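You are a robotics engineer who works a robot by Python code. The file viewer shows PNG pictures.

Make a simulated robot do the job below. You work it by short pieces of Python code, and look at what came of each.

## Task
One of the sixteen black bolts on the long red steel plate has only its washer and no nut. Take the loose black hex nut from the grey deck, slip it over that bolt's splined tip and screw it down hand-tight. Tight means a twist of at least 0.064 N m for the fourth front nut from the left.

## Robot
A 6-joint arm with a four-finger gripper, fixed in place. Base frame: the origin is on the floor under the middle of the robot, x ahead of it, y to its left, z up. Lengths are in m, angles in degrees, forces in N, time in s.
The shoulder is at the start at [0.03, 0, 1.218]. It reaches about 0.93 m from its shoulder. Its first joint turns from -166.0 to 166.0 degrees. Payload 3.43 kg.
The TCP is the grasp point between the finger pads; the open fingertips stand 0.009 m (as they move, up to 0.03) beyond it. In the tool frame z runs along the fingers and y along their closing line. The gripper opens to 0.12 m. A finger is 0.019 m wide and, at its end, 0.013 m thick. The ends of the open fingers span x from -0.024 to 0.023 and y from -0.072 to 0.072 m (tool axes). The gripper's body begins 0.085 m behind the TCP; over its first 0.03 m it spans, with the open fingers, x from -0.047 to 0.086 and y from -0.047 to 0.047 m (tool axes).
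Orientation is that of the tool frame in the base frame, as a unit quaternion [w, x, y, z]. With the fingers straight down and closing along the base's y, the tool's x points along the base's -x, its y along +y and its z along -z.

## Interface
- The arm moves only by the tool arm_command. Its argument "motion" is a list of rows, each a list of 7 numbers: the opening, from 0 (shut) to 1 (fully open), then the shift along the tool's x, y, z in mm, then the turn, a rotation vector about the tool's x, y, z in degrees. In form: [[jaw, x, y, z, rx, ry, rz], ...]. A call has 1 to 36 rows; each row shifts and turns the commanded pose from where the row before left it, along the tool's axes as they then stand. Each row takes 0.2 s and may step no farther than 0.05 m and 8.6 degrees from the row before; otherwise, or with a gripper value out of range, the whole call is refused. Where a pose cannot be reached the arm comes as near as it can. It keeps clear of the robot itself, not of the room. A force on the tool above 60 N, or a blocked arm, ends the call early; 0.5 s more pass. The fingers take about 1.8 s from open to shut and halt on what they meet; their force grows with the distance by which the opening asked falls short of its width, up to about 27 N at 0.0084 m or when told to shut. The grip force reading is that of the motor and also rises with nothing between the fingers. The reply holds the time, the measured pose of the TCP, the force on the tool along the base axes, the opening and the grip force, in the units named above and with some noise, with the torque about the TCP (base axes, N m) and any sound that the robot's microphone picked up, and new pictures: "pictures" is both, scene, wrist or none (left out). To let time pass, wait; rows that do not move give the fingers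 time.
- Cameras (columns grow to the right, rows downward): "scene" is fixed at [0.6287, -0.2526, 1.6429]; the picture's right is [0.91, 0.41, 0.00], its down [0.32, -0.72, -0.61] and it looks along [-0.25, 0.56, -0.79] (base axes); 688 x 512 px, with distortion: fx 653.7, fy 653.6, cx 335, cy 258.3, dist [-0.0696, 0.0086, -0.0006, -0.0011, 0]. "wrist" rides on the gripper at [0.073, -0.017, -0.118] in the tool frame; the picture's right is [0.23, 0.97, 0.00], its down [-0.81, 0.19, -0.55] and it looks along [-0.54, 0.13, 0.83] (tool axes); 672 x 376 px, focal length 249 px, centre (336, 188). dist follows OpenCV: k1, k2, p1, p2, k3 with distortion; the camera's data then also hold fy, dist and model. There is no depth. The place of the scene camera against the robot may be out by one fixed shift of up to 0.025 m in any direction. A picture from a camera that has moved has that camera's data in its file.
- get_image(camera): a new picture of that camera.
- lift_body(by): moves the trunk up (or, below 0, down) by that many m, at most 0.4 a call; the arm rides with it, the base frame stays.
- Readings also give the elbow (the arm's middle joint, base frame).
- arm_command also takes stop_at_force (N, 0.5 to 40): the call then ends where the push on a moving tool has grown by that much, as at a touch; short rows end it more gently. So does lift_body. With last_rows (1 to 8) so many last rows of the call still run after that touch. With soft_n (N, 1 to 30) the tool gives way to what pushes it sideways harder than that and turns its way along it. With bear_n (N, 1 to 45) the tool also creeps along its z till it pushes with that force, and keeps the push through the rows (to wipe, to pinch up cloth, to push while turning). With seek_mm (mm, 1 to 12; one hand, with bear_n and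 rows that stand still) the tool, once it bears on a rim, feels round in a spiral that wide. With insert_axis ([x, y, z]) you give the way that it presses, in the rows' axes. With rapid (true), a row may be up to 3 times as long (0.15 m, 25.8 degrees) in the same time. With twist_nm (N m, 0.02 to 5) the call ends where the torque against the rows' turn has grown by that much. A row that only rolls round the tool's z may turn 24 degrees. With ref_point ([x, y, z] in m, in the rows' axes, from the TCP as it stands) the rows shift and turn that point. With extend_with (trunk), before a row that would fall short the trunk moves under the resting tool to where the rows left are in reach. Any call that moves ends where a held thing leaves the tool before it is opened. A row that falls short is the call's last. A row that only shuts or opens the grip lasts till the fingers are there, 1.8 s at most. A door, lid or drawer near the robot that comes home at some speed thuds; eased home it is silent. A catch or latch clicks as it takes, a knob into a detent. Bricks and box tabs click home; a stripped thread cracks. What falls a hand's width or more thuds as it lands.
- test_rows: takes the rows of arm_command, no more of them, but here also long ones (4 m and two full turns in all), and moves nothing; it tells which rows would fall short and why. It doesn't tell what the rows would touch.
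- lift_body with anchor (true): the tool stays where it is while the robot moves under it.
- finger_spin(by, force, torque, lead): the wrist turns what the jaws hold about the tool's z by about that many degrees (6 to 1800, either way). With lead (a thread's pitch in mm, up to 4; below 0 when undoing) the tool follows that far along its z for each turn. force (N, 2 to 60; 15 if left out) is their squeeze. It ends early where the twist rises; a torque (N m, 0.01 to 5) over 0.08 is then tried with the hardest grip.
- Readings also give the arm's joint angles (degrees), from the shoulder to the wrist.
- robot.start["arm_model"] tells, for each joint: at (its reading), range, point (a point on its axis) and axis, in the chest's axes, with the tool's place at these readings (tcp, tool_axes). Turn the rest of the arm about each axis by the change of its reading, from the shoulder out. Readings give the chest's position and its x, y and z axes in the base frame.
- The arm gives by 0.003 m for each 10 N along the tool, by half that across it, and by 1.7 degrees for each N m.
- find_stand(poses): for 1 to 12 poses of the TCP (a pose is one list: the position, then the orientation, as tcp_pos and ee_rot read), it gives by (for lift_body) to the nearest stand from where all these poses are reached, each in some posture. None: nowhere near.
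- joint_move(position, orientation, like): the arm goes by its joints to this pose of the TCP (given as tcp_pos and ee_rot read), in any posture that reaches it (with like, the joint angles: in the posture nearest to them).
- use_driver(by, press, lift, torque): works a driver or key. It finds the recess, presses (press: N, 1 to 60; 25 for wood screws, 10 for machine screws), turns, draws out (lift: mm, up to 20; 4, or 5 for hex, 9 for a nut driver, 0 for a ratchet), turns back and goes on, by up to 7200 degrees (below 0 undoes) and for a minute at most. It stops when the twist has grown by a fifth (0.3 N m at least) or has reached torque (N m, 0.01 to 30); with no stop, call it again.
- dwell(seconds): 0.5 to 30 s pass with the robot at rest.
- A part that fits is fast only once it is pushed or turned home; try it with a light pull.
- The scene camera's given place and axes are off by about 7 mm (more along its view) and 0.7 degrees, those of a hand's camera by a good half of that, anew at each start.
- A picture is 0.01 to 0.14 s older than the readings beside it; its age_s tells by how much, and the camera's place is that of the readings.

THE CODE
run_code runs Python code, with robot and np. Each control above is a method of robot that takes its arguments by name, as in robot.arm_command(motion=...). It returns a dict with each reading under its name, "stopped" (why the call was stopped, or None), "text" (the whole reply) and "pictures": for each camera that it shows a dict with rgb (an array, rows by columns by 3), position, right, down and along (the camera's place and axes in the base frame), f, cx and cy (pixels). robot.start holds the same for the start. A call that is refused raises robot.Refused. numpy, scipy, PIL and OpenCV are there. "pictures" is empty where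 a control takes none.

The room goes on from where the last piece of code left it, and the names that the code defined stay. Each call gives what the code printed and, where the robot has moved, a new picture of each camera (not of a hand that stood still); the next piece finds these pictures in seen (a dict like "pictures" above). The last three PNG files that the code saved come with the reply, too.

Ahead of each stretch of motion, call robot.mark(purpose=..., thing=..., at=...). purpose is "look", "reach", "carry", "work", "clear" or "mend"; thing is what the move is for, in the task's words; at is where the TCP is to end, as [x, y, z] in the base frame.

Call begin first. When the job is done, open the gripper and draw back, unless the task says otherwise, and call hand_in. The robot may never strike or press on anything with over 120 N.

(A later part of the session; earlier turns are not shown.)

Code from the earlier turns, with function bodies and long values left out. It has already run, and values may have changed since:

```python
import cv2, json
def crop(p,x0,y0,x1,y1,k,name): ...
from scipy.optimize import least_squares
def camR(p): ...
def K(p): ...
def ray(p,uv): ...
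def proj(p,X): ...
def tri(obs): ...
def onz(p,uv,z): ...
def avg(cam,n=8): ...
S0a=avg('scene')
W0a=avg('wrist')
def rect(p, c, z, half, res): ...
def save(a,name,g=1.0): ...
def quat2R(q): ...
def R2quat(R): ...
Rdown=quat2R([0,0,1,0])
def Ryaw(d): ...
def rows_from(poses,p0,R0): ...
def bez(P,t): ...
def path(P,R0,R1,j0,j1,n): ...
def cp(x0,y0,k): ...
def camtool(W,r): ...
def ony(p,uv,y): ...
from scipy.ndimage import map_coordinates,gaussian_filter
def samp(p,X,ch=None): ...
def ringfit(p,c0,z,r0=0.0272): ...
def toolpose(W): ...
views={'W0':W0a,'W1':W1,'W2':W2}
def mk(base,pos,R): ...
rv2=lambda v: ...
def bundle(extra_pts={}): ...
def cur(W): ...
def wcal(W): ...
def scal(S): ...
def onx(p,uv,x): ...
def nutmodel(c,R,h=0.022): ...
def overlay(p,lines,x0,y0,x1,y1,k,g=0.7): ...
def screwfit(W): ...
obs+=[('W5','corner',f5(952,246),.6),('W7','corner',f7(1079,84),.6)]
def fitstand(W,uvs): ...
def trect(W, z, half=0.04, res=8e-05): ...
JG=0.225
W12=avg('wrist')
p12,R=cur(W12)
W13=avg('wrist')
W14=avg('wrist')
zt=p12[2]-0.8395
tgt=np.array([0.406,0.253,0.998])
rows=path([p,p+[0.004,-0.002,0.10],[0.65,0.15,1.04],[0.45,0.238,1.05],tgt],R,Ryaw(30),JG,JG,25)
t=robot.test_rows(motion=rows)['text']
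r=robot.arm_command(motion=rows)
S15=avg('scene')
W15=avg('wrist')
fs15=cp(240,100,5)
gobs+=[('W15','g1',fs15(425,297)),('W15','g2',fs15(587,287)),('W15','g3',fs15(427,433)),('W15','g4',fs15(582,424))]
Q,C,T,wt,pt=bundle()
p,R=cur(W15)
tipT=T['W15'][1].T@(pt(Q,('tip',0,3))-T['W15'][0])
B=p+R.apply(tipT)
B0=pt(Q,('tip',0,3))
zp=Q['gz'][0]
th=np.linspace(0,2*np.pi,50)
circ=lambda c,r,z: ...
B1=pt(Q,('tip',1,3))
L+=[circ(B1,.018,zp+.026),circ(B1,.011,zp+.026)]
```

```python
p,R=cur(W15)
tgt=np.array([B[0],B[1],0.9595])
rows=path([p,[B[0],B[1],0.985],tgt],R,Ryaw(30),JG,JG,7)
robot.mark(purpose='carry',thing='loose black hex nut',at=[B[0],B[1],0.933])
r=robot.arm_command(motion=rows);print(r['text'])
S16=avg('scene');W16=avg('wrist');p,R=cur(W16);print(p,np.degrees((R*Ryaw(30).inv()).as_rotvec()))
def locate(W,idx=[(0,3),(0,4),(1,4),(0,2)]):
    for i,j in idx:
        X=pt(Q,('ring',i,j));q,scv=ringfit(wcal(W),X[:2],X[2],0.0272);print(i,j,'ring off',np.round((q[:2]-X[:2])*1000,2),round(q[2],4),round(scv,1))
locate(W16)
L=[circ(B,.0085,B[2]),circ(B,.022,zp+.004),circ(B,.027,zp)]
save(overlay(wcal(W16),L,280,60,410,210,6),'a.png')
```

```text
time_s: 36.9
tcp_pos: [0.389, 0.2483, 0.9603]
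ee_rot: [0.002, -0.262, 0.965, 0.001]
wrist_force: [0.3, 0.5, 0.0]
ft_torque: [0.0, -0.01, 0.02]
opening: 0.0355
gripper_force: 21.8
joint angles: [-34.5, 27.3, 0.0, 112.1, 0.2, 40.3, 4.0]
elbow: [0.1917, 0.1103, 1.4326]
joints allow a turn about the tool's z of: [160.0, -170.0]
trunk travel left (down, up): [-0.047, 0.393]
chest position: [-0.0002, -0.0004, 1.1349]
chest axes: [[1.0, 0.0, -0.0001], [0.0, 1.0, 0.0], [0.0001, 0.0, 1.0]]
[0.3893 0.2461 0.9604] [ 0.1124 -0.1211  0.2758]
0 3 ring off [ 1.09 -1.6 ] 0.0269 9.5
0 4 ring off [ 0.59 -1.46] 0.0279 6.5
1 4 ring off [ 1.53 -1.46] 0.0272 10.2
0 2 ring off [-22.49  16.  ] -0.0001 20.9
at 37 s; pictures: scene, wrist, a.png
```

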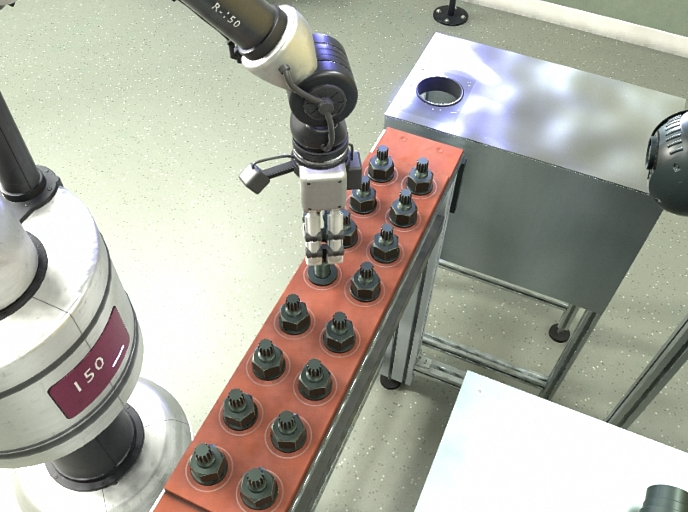

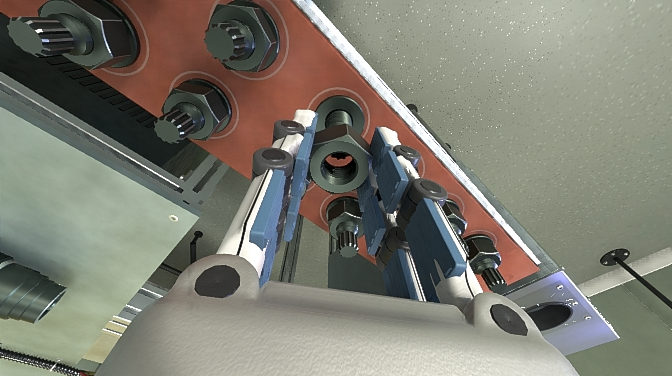

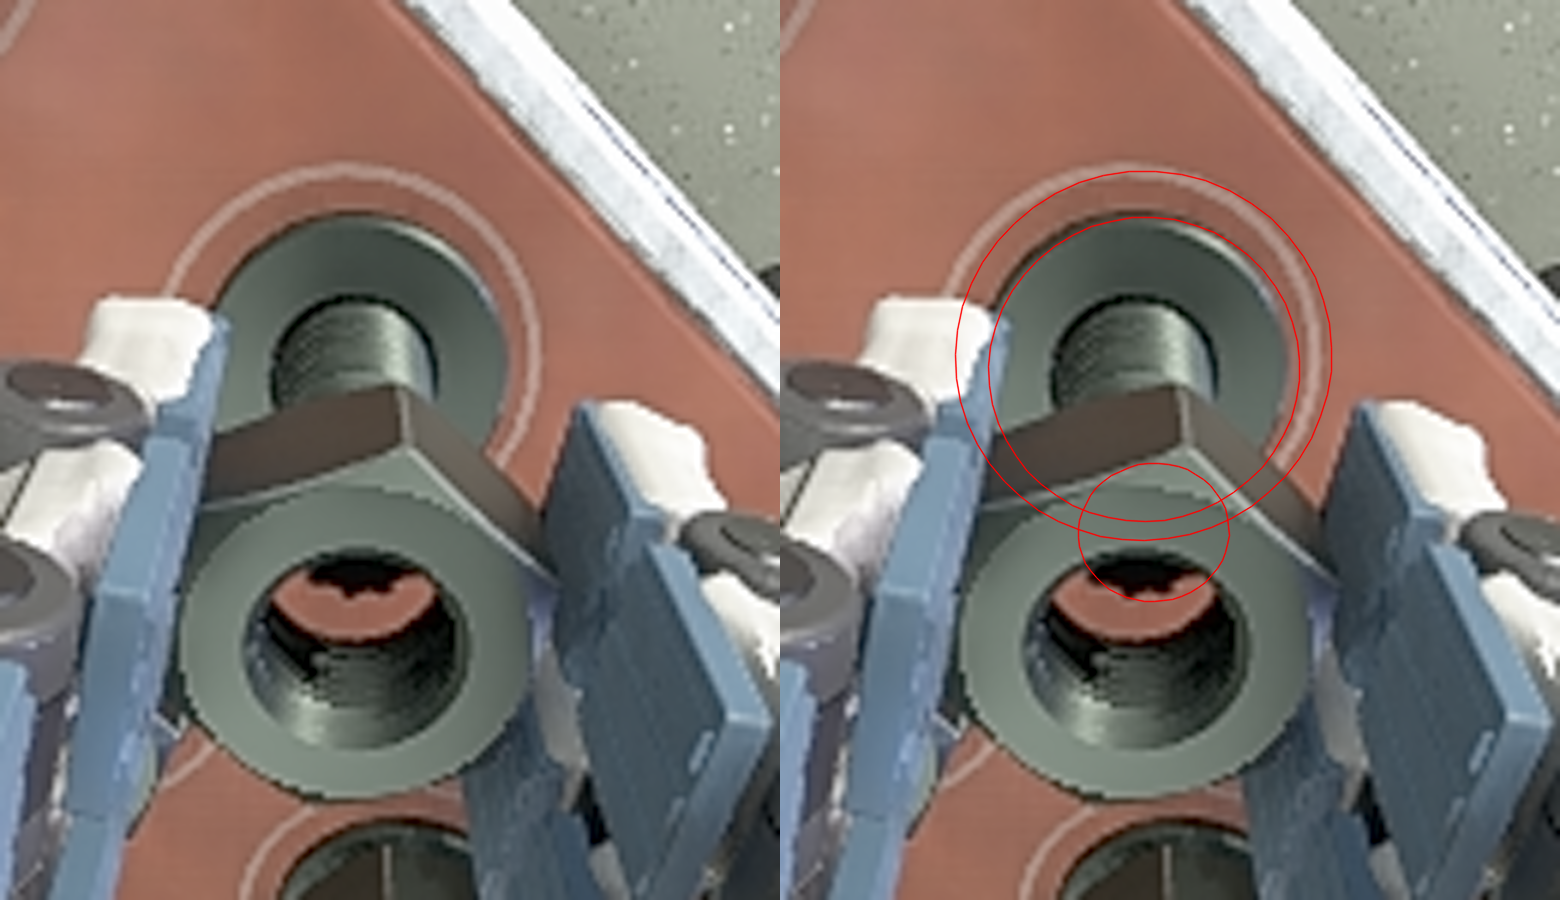

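```python
rows=[[JG,0,0,z,0,0,0] for z in [3,3,3,3,3,3,3,2,1.5,1.5,1.5,1.5,1.5,1.5]]
robot.mark(purpose='carry',thing='loose black hex nut',at=[B[0],B[1],0.933])
r=robot.arm_command(motion=rows,stop_at_force=3.5);print(r['text'])
S17=avg('scene');W17=avg('wrist');p,R=cur(W17);print(p,np.degrees((R*Ryaw(30).inv()).as_rotvec()))
locate(W17,[(0,3),(0,4),(1,4)])
save(overlay(wcal(W17),L,280,60,410,210,6),'a.png');save(trect(W17,0.0091,0.03,0.00007),'b.png')
```

```text
time_s: 39.9
tcp_pos: [0.3895, 0.2491, 0.933]
ee_rot: [0.001, -0.262, 0.965, 0.002]
wrist_force: [-0.1, 0.6, -2.0]
ft_torque: [0.02, 0.03, 0.01]
opening: 0.0355
gripper_force: 22.2
joint angles: [-34.6, 30.4, 0.0, 113.0, 0.3, 36.4, 4.0]
elbow: [0.2023, 0.1188, 1.4206]
joints allow a turn about the tool's z of: [160.0, -170.0]
trunk travel left (down, up): [-0.047, 0.393]
chest position: [-0.0002, -0.0003, 1.1349]
chest axes: [[1.0, 0.0, -0.0001], [0.0, 1.0, -0.0001], [0.0001, 0.0001, 1.0]]
stopped in row 13: the force on the tool changed by as much as was asked; the commanded pose now lies on the row's line, as far along as the tool got
[0.3887 0.2463 0.9319] [ 0.1074 -0.0501  0.2561]
0 3 ring off [ 0.37 -2.54] 0.0263 5.3
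0 4 ring off [ 0.51 -2.05] 0.028 3.8
1 4 ring off [ 0.95 -1.52] 0.0269 7.4
at 40 s; pictures: scene, wrist, a.png, b.png
```

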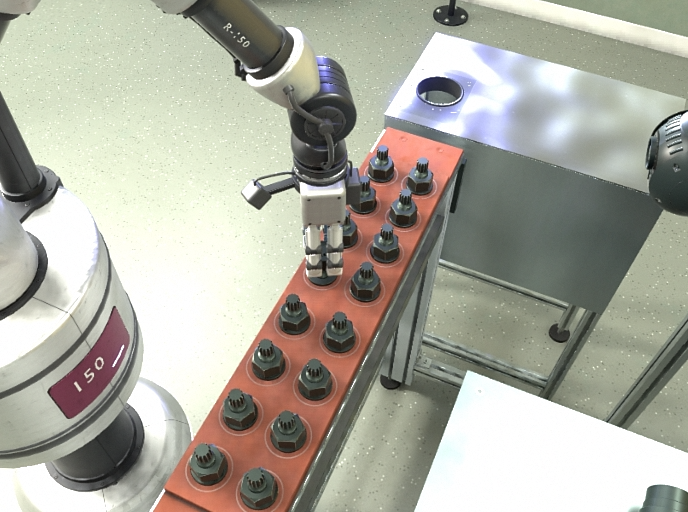

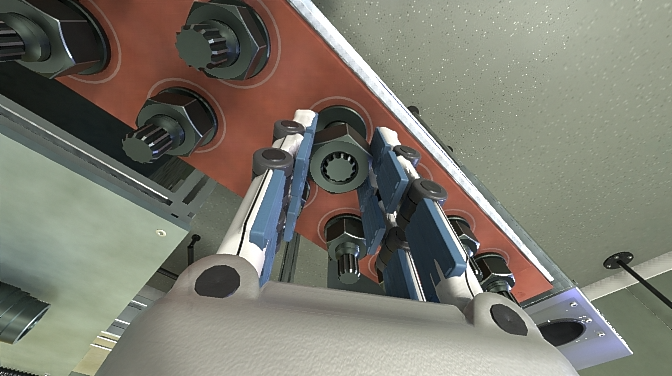

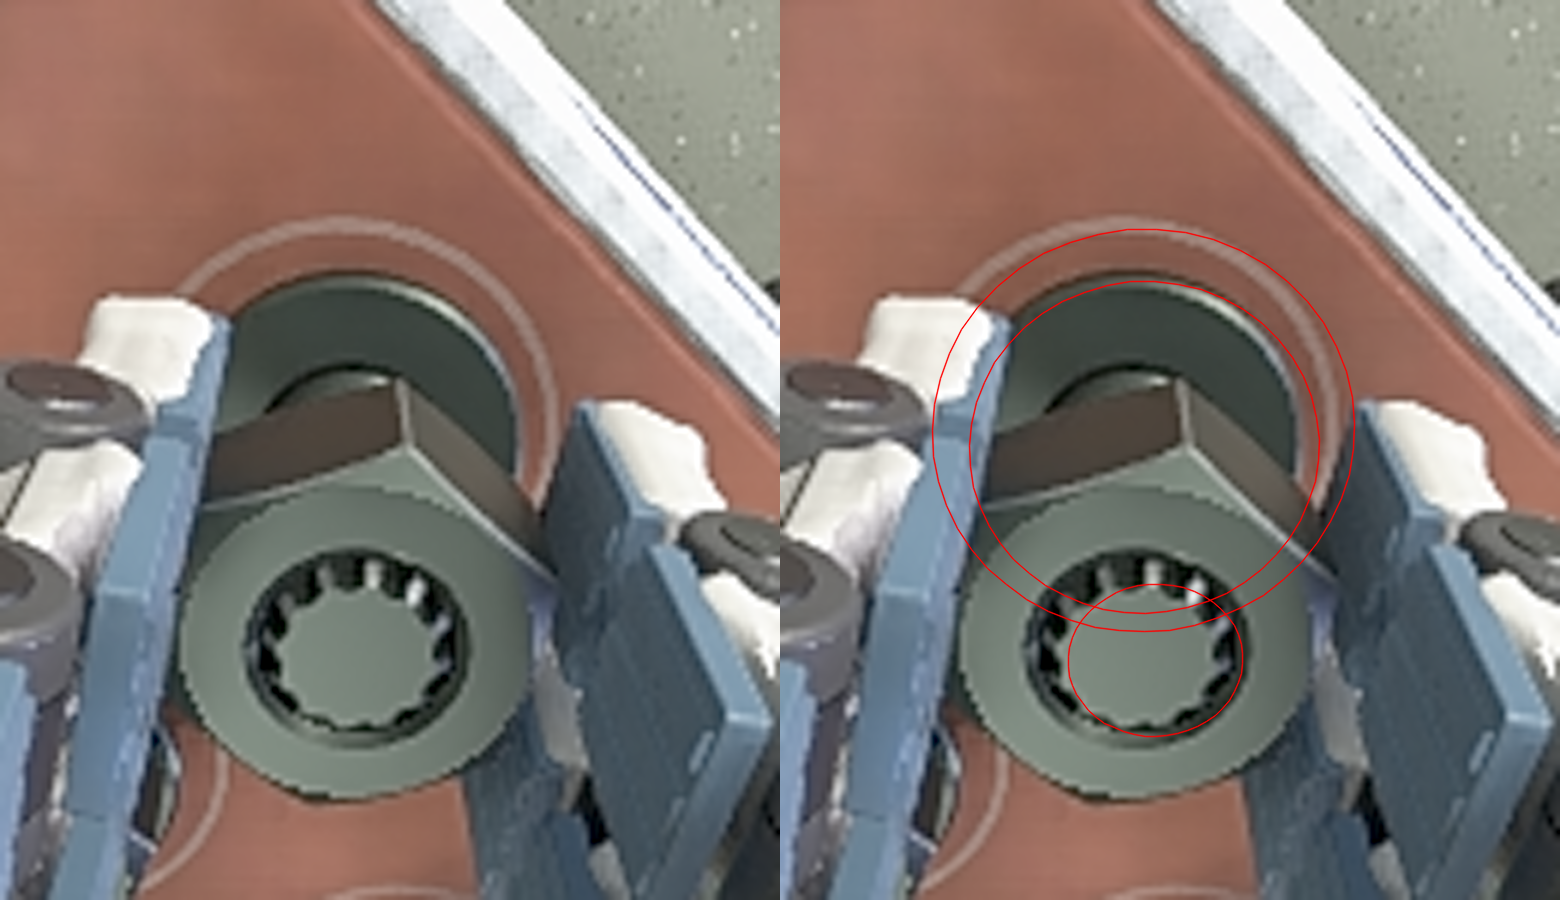

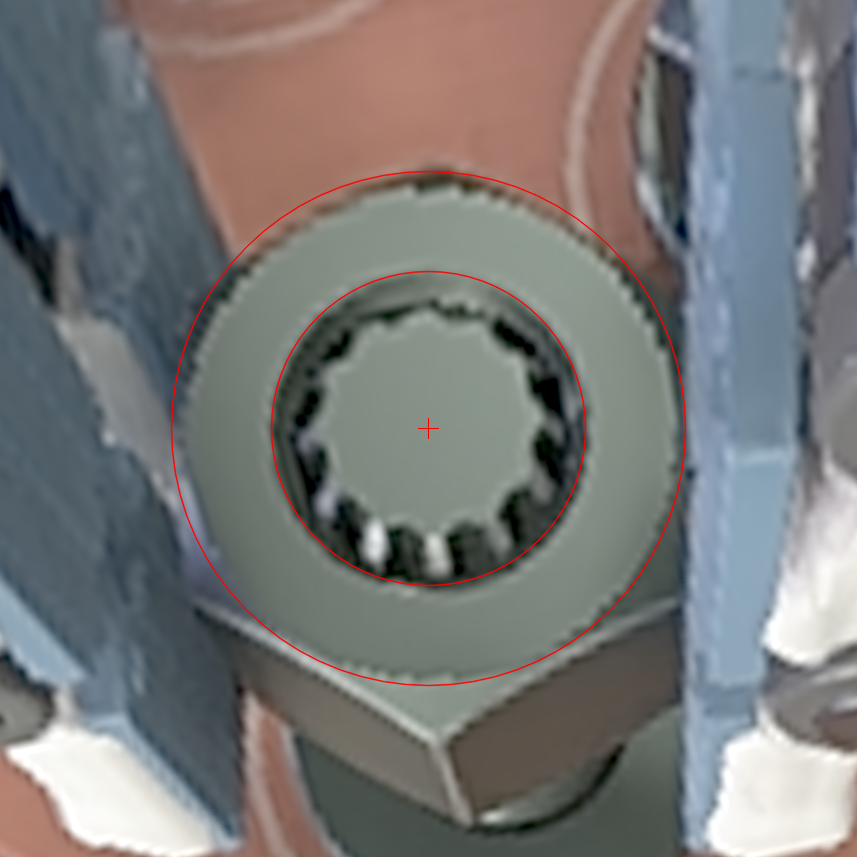

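```python
robot.mark(purpose='work',thing='black hex nut on the bare bolt',at=[B[0],B[1],0.931])
rows=[[JG,0,0,0,0,0,a] for a in [0,6,12,16,16,16,16,16,14,8]]
r=robot.arm_command(motion=rows,bear_n=4,twist_nm=0.25);print(r['text'])
S18=avg('scene');W18=avg('wrist');p,R=cur(W18);print(p,np.degrees((R*Ryaw(-90).inv()).as_rotvec()))
save(trect(W18,0.0091,0.03,0.00007),'b.png');crop(S18,280,220,370,310,10,'a.png')
```

```text
time_s: 42.4
tcp_pos: [0.3873, 0.247, 0.9319]
ee_rot: [0.0, 0.708, 0.706, 0.001]
wrist_force: [-1.7, -1.1, 3.1]
ft_torque: [-0.01, -0.01, 0.05]
opening: 0.0355
gripper_force: 22.6
joint angles: [-34.7, 30.5, 0.0, 113.2, -0.1, 36.2, 124.9]
elbow: [0.2023, 0.1188, 1.4206]
joints allow a turn about the tool's z of: [40.0, -290.0]
trunk travel left (down, up): [-0.047, 0.393]
chest position: [-0.0007, -0.0006, 1.1349]
chest axes: [[1.0, 0.0, 0.0004], [0.0, 1.0, 0.0002], [-0.0004, -0.0002, 1.0]]
[0.3881 0.2467 0.9317] [ 0.0775 -0.0725 -0.0448]
at 42 s; pictures: scene, wrist, b.png, a.png
```

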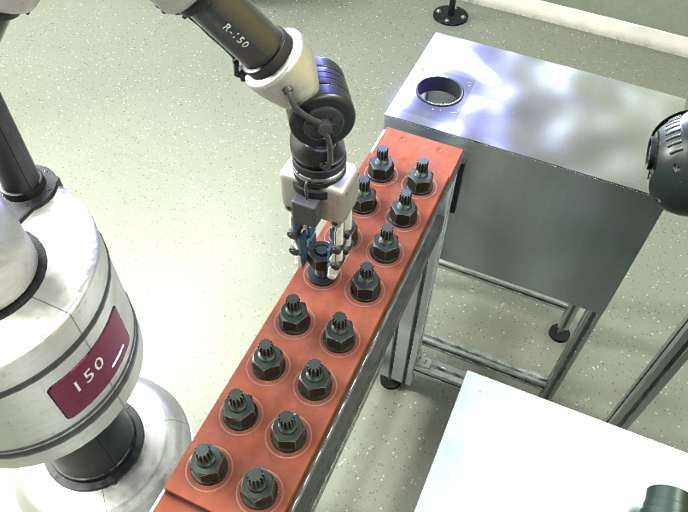

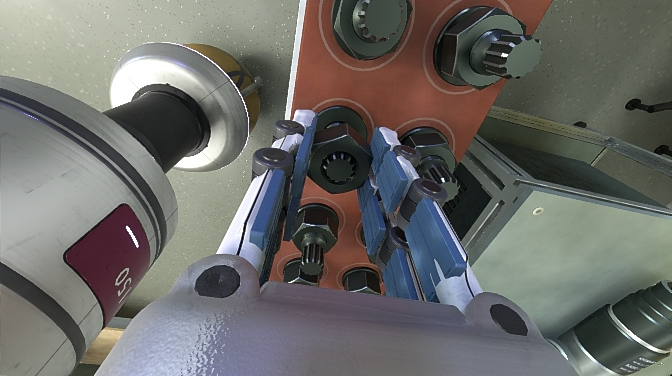

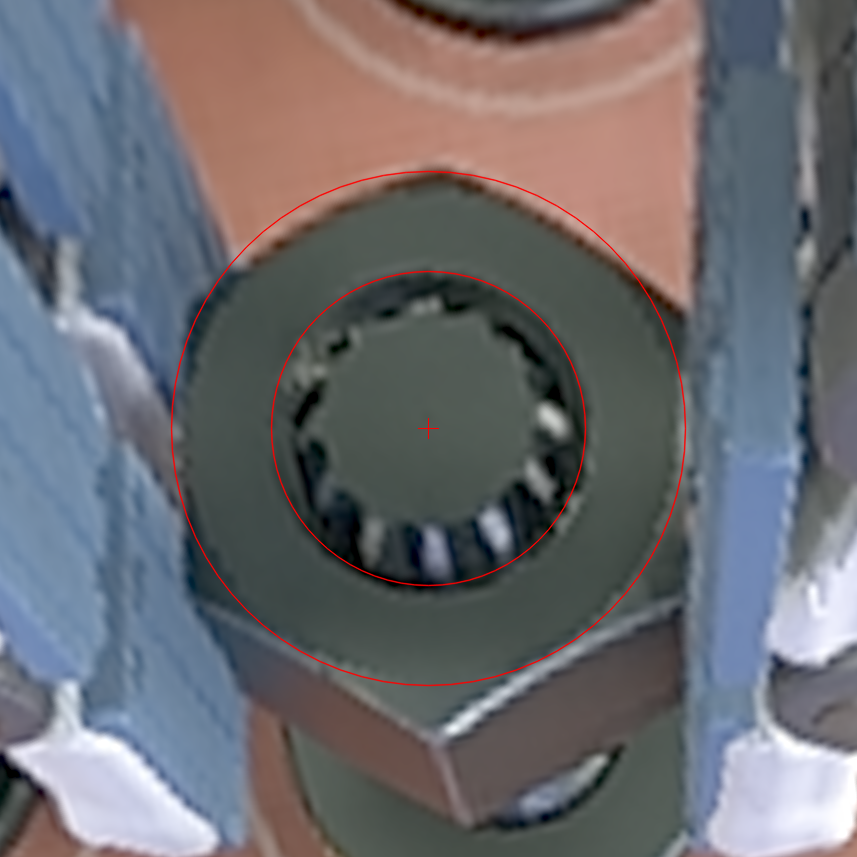

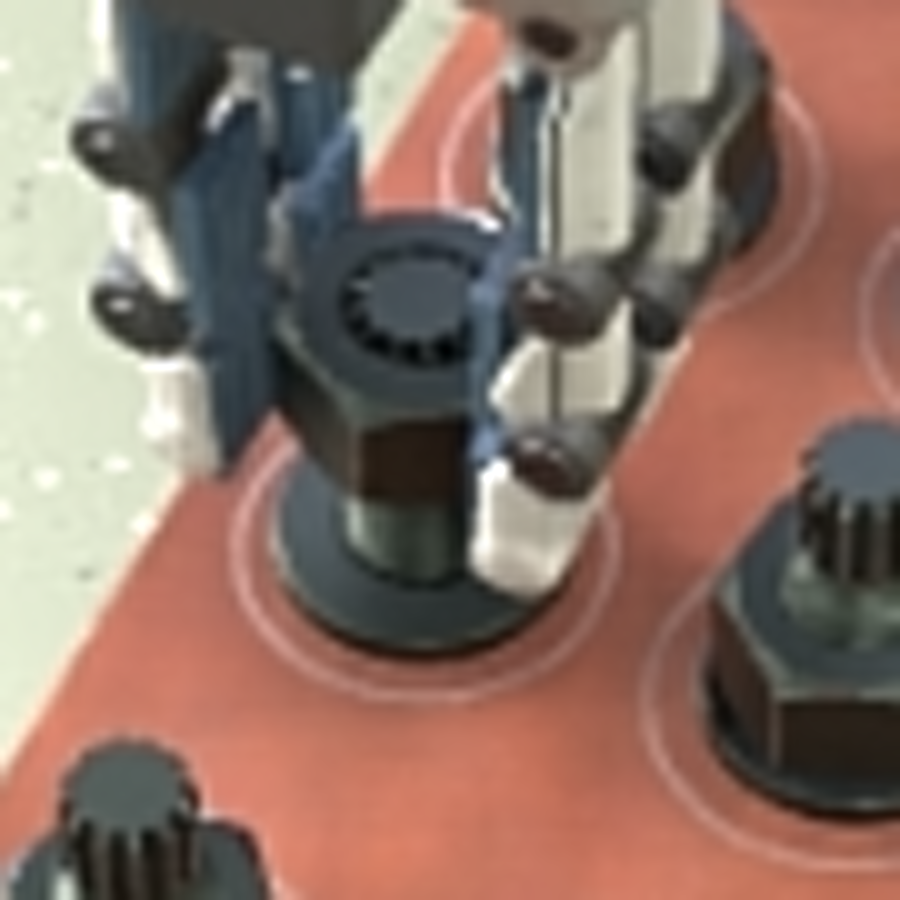

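```python
robot.mark(purpose='work',thing='black hex nut on the bare bolt',at=[B[0],B[1],0.9265])
r=robot.finger_spin(by=720,lead=2.5);print(r['text'])
def state():
    global Sx,Wx,p,R
    Sx=avg('scene');Wx=avg('wrist');p,R=cur(Wx);print(p,R.apply([0,0,1]),(R*Rdown.inv()).as_euler('zyx',degrees=True))
    crop(Wx,270,90,410,240,6,'b.png');crop(Sx,280,220,390,320,9,'a.png')
state()
```

```text
time_s: 72.0
tcp_pos: [0.386, 0.2483, 0.927]
ee_rot: [0.006, 0.71, 0.704, -0.003]
wrist_force: [-0.4, 0.6, 0.1]
mean force: [-0.23, -0.18, 0.01]
ft_torque: [0.0, 0.02, 0.01]
opening: 0.0545
gripper_force: 0.0
joint angles: [-35.2, 31.3, 0.0, 113.1, -1.5, 35.6, 126.9]
elbow: [0.2069, 0.1274, 1.4204]
trunk travel left (down, up): [-0.047, 0.393]
chest position: [-0.0003, -0.0004, 1.1349]
chest axes: [[1.0, 0.0, 0.0], [0.0, 1.0, 0.0], [0.0, 0.0, 1.0]]
fingers rolled: 720.0
strokes: 5
[0.3881 0.2472 0.9261] [ 0.0051 -0.012  -0.9999] [-90.6105  -0.2949  -0.6867]
at 72 s; pictures: scene, wrist, b.png, a.png
```

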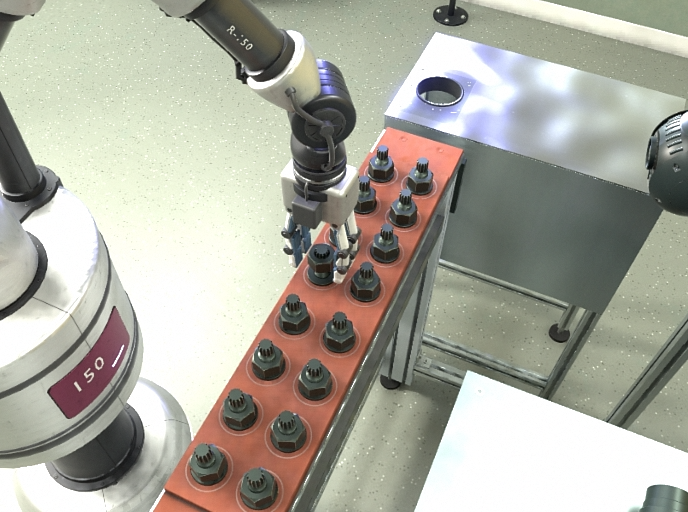

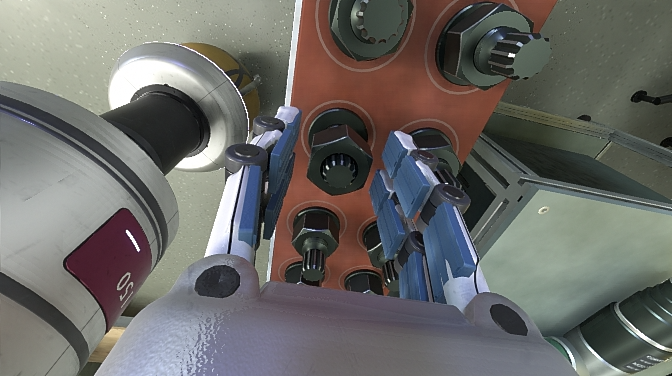

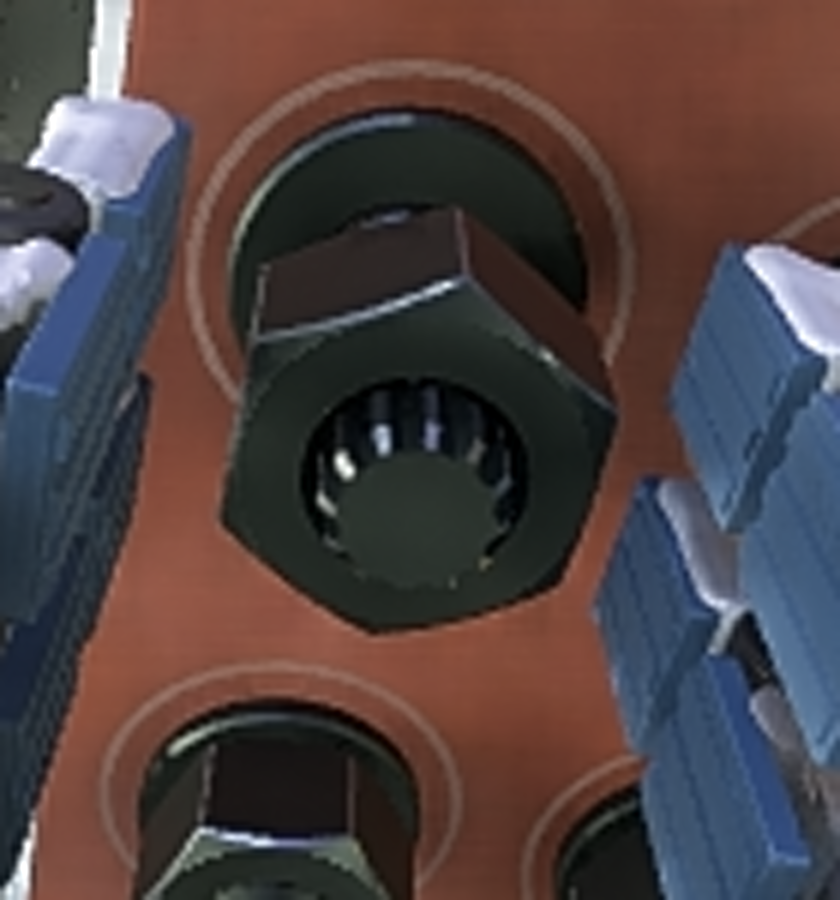

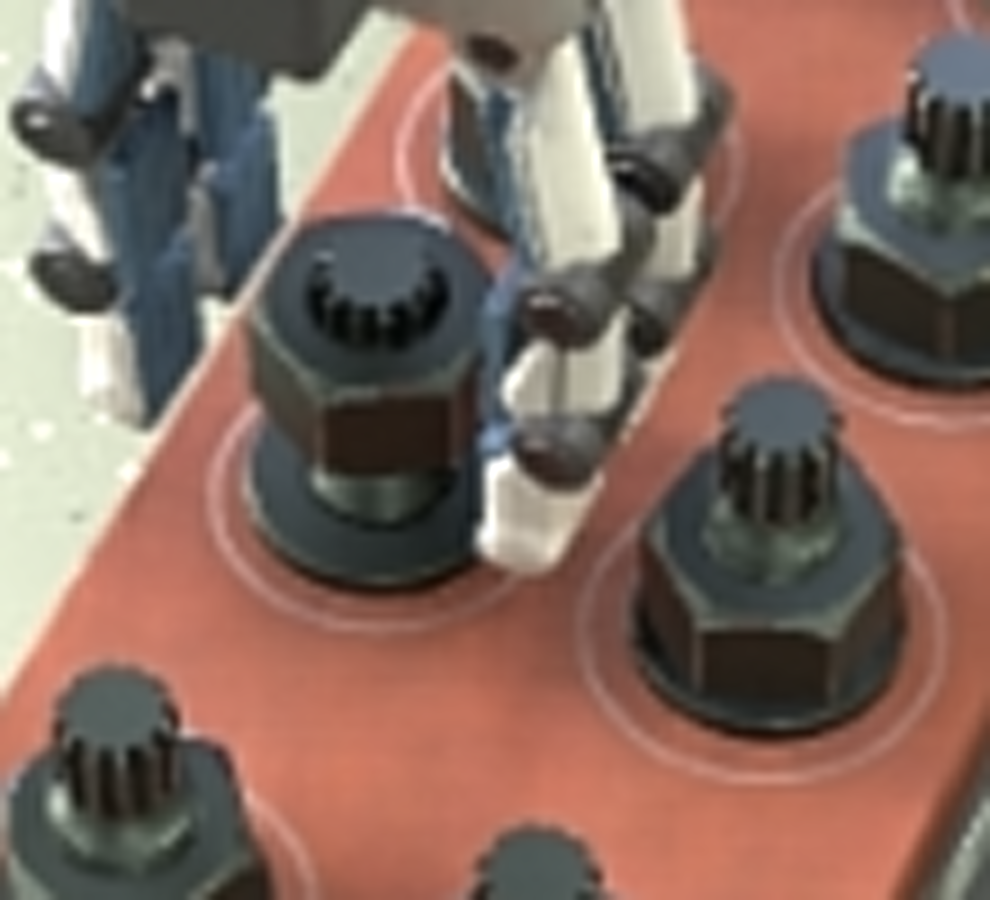

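```python
fx_=cp(270,90,6)
def fitnut(uvs,angs,zs):
    def f(q):
        a=np.radians(np.array(angs))+q[3]
        P=np.c_[q[0]+.0208*np.cos(a),q[1]+.0208*np.sin(a),q[2]+np.array(zs)]
        return (proj(wt,P)-uvs).ravel()
    o=least_squares(f,[0,0,.01,0]);return o.x,np.abs(o.fun).max()
q,e=fitnut(np.array([fx_(*a) for a in[(466,283),(252,340),(616,408),(220,517),(375,634),(562,582),(460,208),(263,267)]]),[0,-60,60,-120,180,120,0,-60],[.0016]*6+[.0204]*2)
print(q,np.degrees(q[3]),e,p+R.apply(q[:3]))
locate(Wx,[(0,3),(0,4),(0,2),(1,2)])
save(trect(Wx,q[2],0.03,0.00007),'b.png')
save(rect(wcal(W0a),[0.44,0.25],0.892,0.05,0.00012),'a.png',0.6)
```

```text
[-0.0016  0.0002  0.0119 -0.0106] -0.6087172319247912 1.084922814362585 [0.3884 0.2455 0.9142]
0 3 ring off [ 0.51 -1.77] 0.0272 8.3
0 4 ring off [-0.19 -1.91] 0.0278 9.1
0 2 ring off [-0.7  -1.68] 0.0282 3.1
1 2 ring off [ 0.1  -1.84] 0.0274 3.1
at 72 s; pictures: b.png, a.png
```

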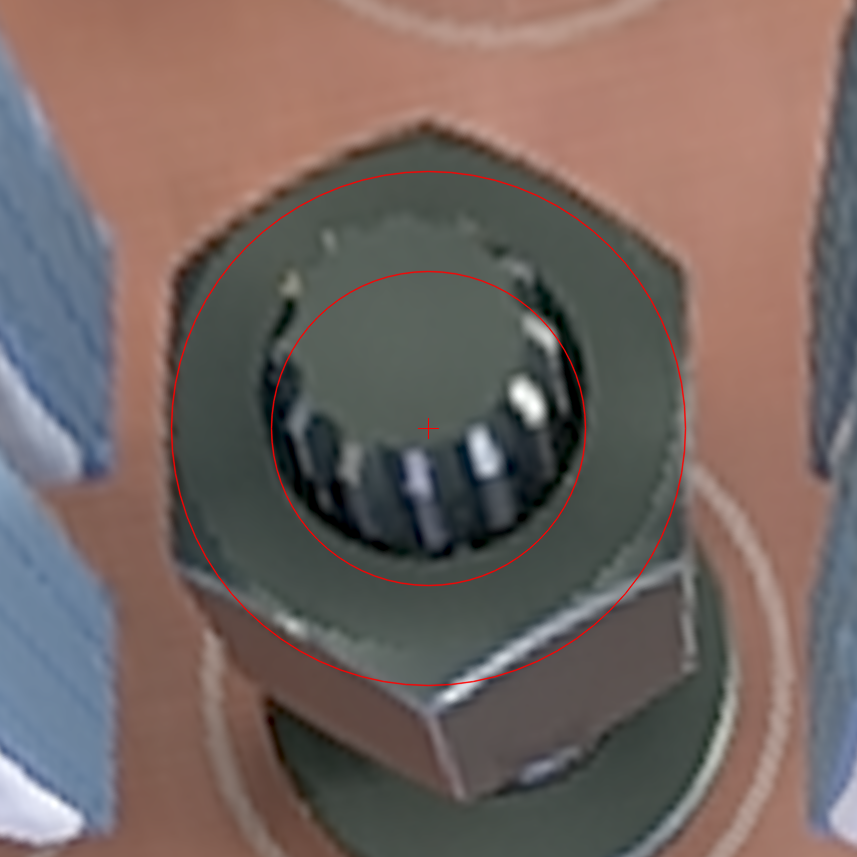

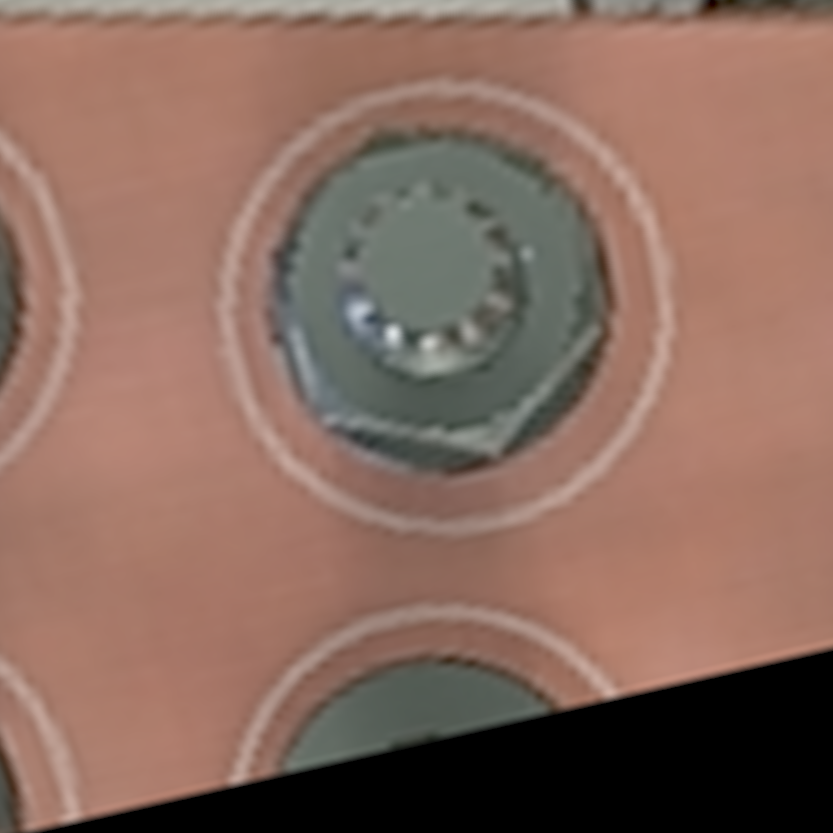

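```python
JO=0.395;JT=0.235
def split(total,first=None):
    n=int(np.ceil((abs(total)+20)/24));w=np.ones(n);w[0]=w[-1]=0.55
    a=w/w.sum()*total
    while np.abs(a).max()>23.9:
        n+=1;w=np.ones(n);w[0]=w[-1]=0.55;a=w/w.sum()*total
    return [float(x) for x in a]
def brief(r,tag): print(tag,r['time_s'],r['tcp_pos'],'F',r.get('mean force',r['wrist_force']),'T',r['ft_torque'],'op',r['opening'],r['gripper_force'],'j',r['joint angles'][4],r['joint angles'][6],r['stopped'],[v for k,v in r.items() if 'sound' in k])
p,R=cur(Wx)
yaw=(R*Rdown.inv()).as_euler('zyx',degrees=True)[0]
rows=rows_from([(0.42,np.array([0.3883,0.2463,0.929]),Ryaw(yaw+8))],p,R)
rows+=[[JO,0,0,0,0,0,a] for a in split(-232.5)]+[[JT,0,0,0,0,0,0]]
rows.insert(len(rows)-1,[JO,0,0,0,0,0,0])
robot.mark(purpose='work',thing='black hex nut on the bare bolt',at=[B[0],B[1],0.906])
r=robot.arm_command(motion=rows);brief(r,'back')
Wg=avg('wrist',4);print(cur(Wg)[0])
amt=150-r['joint angles'][6]
r=robot.arm_command(motion=[[JT,0,0,0,0,0,a] for a in split(amt)],bear_n=2,twist_nm=0.2);brief(r,'fwd');print(r['text'])
turned=amt
state();save(np.hstack([trect(Wg,0.0125,0.03,0.0001),trect(Wx,0.0125,0.03,0.0001)]),'b.png')
```

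```text
back 76.0 [0.389, 0.2473, 0.9285] F [-0.1, 1.38, -0.29] T [-0.02, 0.0, 0.01] op 0.0356 24.0 j 0.2 -115.7 None []
[0.3889 0.2463 0.9289]
fwd 79.3 [0.3868, 0.2483, 0.9271] F [-0.4, 5.6, 2.1] T [-0.02, 0.06, -0.01] op 0.0356 23.9 j 0.2 150.1 None []
time_s: 79.3
tcp_pos: [0.3868, 0.2483, 0.9271]
ee_rot: [-0.001, 0.846, 0.533, 0.0]
wrist_force: [-0.4, 5.6, 2.1]
ft_torque: [-0.02, 0.06, -0.01]
opening: 0.0356
gripper_force: 23.9
joint angles: [-34.7, 31.1, 0.0, 113.1, 0.2, 35.7, 150.1]
elbow: [0.2048, 0.1238, 1.4209]
joints allow a turn about the tool's z of: [20.0, -320.0]
trunk travel left (down, up): [-0.047, 0.393]
chest position: [-0.0004, 0.0001, 1.1349]
chest axes: [[1.0, 0.0, 0.0001], [0.0, 1.0, -0.0004], [-0.0001, 0.0004, 1.0]]
[0.3889 0.2491 0.926 ] [ 0.0017  0.0039 -1.    ] [-115.5828   -0.0997    0.2237]
at 79 s; pictures: scene, wrist, a.png, b.png
```

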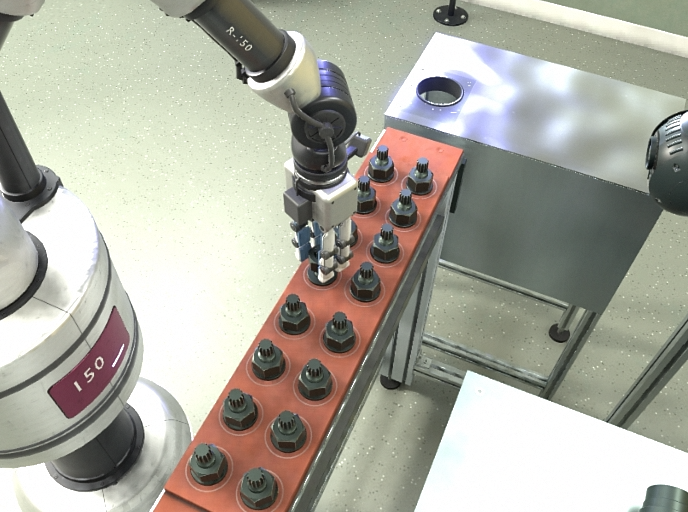

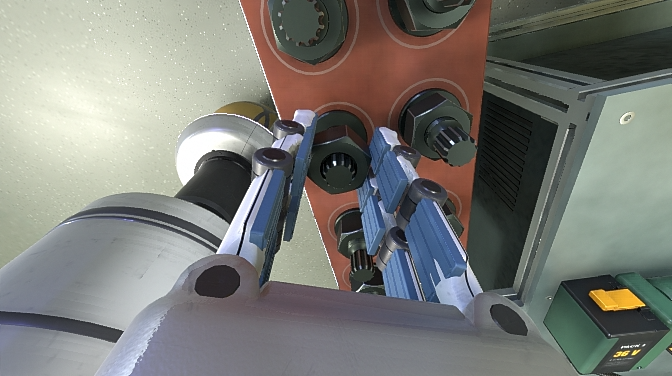

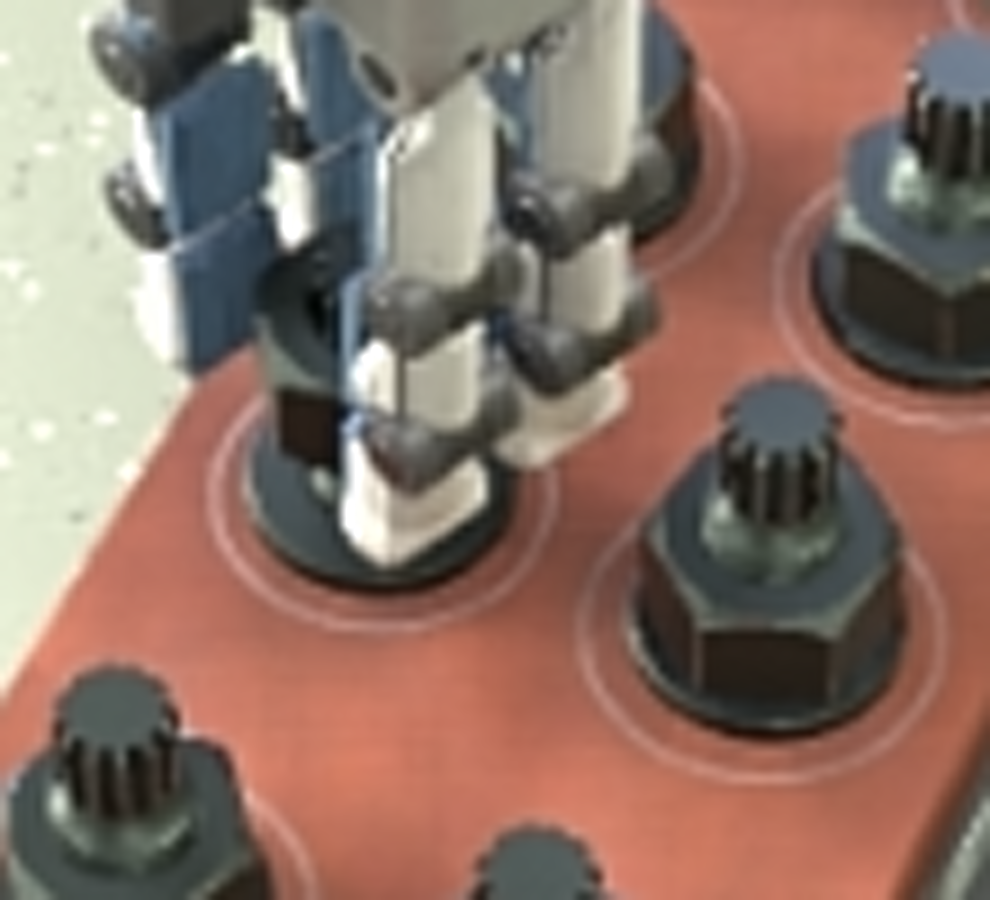

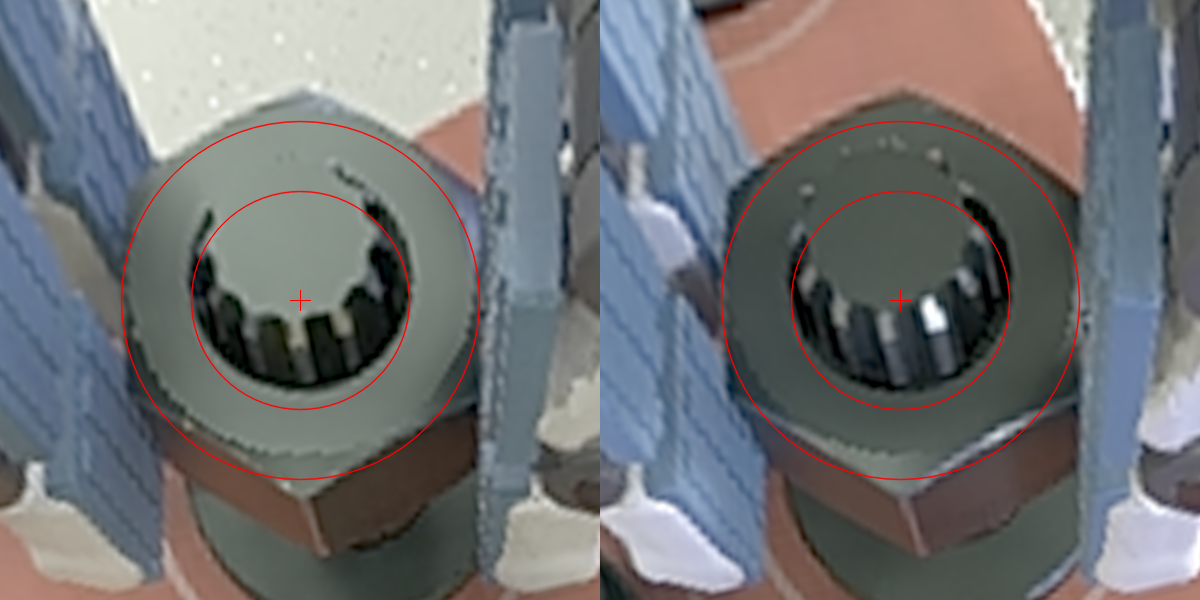

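```python
from scipy.optimize import minimize
th2=np.linspace(0,2*np.pi,150,endpoint=False)
RP=np.vstack([pt(Q,('ring',i,j))+np.c_[.027*np.cos(th2),.027*np.sin(th2),0*th2] for i in(0,1) for j in range(1,6)])
def vispose(W):
    c=wcal(W);im=c['rgb'][...,1].astype(np.float32)
    hp=np.clip(gaussian_filter(im,0.5)-cv2.medianBlur(np.clip(im,0,255).astype(np.uint8),9),0,25)
    red=gaussian_filter((c['rgb'][...,0].astype(float)-c['rgb'][...,1]>20).astype(float),0.8)>0.8
    d=np.zeros(3);Rc=camR(c)
    for sg in(2.0,1.2,0.7):
        h=gaussian_filter(hp*red,sg)
        def sc(d):
            X=(RP-c['position']-d)@Rc;ok=X[:,2]>0.02;X=X[ok]
            return -map_coordinates(h,[X[:,1]/X[:,2]*c['f']+c['cy'],X[:,0]/X[:,2]*c['f']+c['cx']],order=1).sum()
        o=minimize(sc,d,method='Nelder-Mead',options=dict(initial_simplex=[d,*(d+0.001*np.eye(3))],xatol=1e-6));d=o.x
    return cur(W)[0]+d,-o.fun
B0=pt(Q,('tip',0,3))
for nm,W in [('15',W15),('16',W16),('17',W17),('18',W18),('g',Wg),('x',Wx)]:
    v,scv=vispose(W);print(nm,np.round((v-B0)*1000,2),np.round((cur(W)[0]-B0)*1000,2),round(scv))
```

```text
15 [17.43  6.3  76.49] [17.5   6.35 75.28] 8620
16 [ 0.5  -0.13 36.23] [ 1.27 -1.37 36.89] 7237
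17 [-0.49  0.46  9.39] [ 0.64 -1.2   8.42] 7676
18 [-0.31  1.05  8.92] [ 0.07 -0.77  8.2 ] 6215
g [ 0.84 -0.86  5.62] [ 0.91 -1.18  5.35] 11042
x [1.55 0.63 1.76] [0.83 1.63 2.46] 4256
at 79 s; pictures: none, as the robot has not moved
```

```python
nuttop=-0.00705
def stroke(amt=300,back=300,tw=0.2):
    global nuttop,turned,Wg,r
    r=robot.arm_command(motion=[[JO,0,0,0,0,0,0]]+[[JO,0,0,0,0,0,a] for a in split(-back)]);brief(r,'back')
    if r['stopped']: return False
    Wg=avg('wrist',3);v,scv=vispose(Wg);R=cur(Wg)[1]
    e=B0+[-0.0004,0.0006,nuttop+0.0125]-v;print('   off',np.round(e*1000,2),round(scv),R.apply([0,0,1]))
    if np.abs(e).max()>0.0035: return False
    if np.linalg.norm(e[:2])<0.0005: e[:2]=0
    if abs(e[2])<0.0005: e[2]=0
    d=R.inv().apply(e)*1000*0.9
    rows=([[JO,*map(float,d),0,0,0]] if np.abs(d).max()>0 else [])+[[JT,0,0,0,0,0,0]]
    r=robot.arm_command(motion=rows);brief(r,'grip');j0=r['joint angles'][6]
    if r['stopped'] or not 0.034<r['opening']<0.0368: return False
    r=robot.arm_command(motion=[[JT,0,0,0,0,0,a] for a in split(amt)],bear_n=1.5,twist_nm=tw);brief(r,'fwd ')
    dj=r['joint angles'][6]-j0;turned+=dj;nuttop-=dj/360*0.0025
    return r['stopped'] is None
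for i in range(3):
    if not stroke(): break
print(nuttop)
state();print((vispose(Wx)[0]-B0)*1000);save(np.hstack([trect(Wg,0.0125,0.03,0.0001),trect(Wx,0.0125,0.03,0.0001)]),'b.png')
```

```text
back 83.5 [0.3882, 0.2469, 0.9274] F [-0.1, -0.3, 0.2] T [0.0, -0.01, 0.0] op 0.0478 0.2 j -0.1 -150.0 None []
   off [-1.68  0.81  2.26] 10269 [-0.0063 -0.0036 -1.    ]
grip 84.8 [0.3865, 0.2481, 0.9292] F [0.0, 0.2, 0.5] T [0.0, 0.01, 0.01] op 0.036 23.7 j 0.0 -149.2 None []
fwd  88.5 [0.3881, 0.2478, 0.9272] F [-0.1, 0.4, 2.9] T [-0.02, 0.01, 0.03] op 0.036 24.1 j -0.2 150.8 None []
back 92.1 [0.3856, 0.2488, 0.9255] F [0.2, 1.0, -0.7] T [0.0, 0.01, 0.01] op 0.048 0.1 j -0.3 -149.2 None []
   off [0.15 0.33 0.68] 9799 [ 0.0007 -0.     -1.    ]
grip 93.3 [0.3856, 0.2488, 0.9255] F [-0.9, 0.6, 0.6] T [0.02, -0.03, -0.01] op 0.036 24.1 j -0.3 -149.1 None []
fwd  97.1 [0.3872, 0.2474, 0.9238] F [2.7, 1.1, 1.0] T [0.04, -0.01, 0.02] op 0.036 24.0 j 0.0 150.5 None []
back 100.9 [0.3857, 0.2479, 0.9238] F [0.3, 0.0, -0.3] T [-0.03, 0.0, -0.02] op 0.0478 0.1 j -0.1 -149.5 None []
   off [0.35 0.2  1.22] 10497 [-0.0003 -0.0014 -1.    ]
grip 102.0 [0.387, 0.2485, 0.9257] F [-1.2, 0.4, -0.6] T [-0.04, -0.01, -0.02] op 0.0351 24.3 j 0.0 -149.5 None []
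fwd  105.6 [0.3868, 0.2471, 0.9233] F [1.1, -2.3, -1.0] T [0.0, 0.02, -0.01] op 0.0351 24.0 j -0.3 150.9 None []
-0.013300000000000001
[0.3879 0.2452 0.9233] [ 0.001  -0.0024 -1.    ] [-115.7075   -0.0545   -0.1351]
[ 0.7112 -1.0535 -2.4896]
at 106 s; pictures: scene, wrist, a.png, b.png
```

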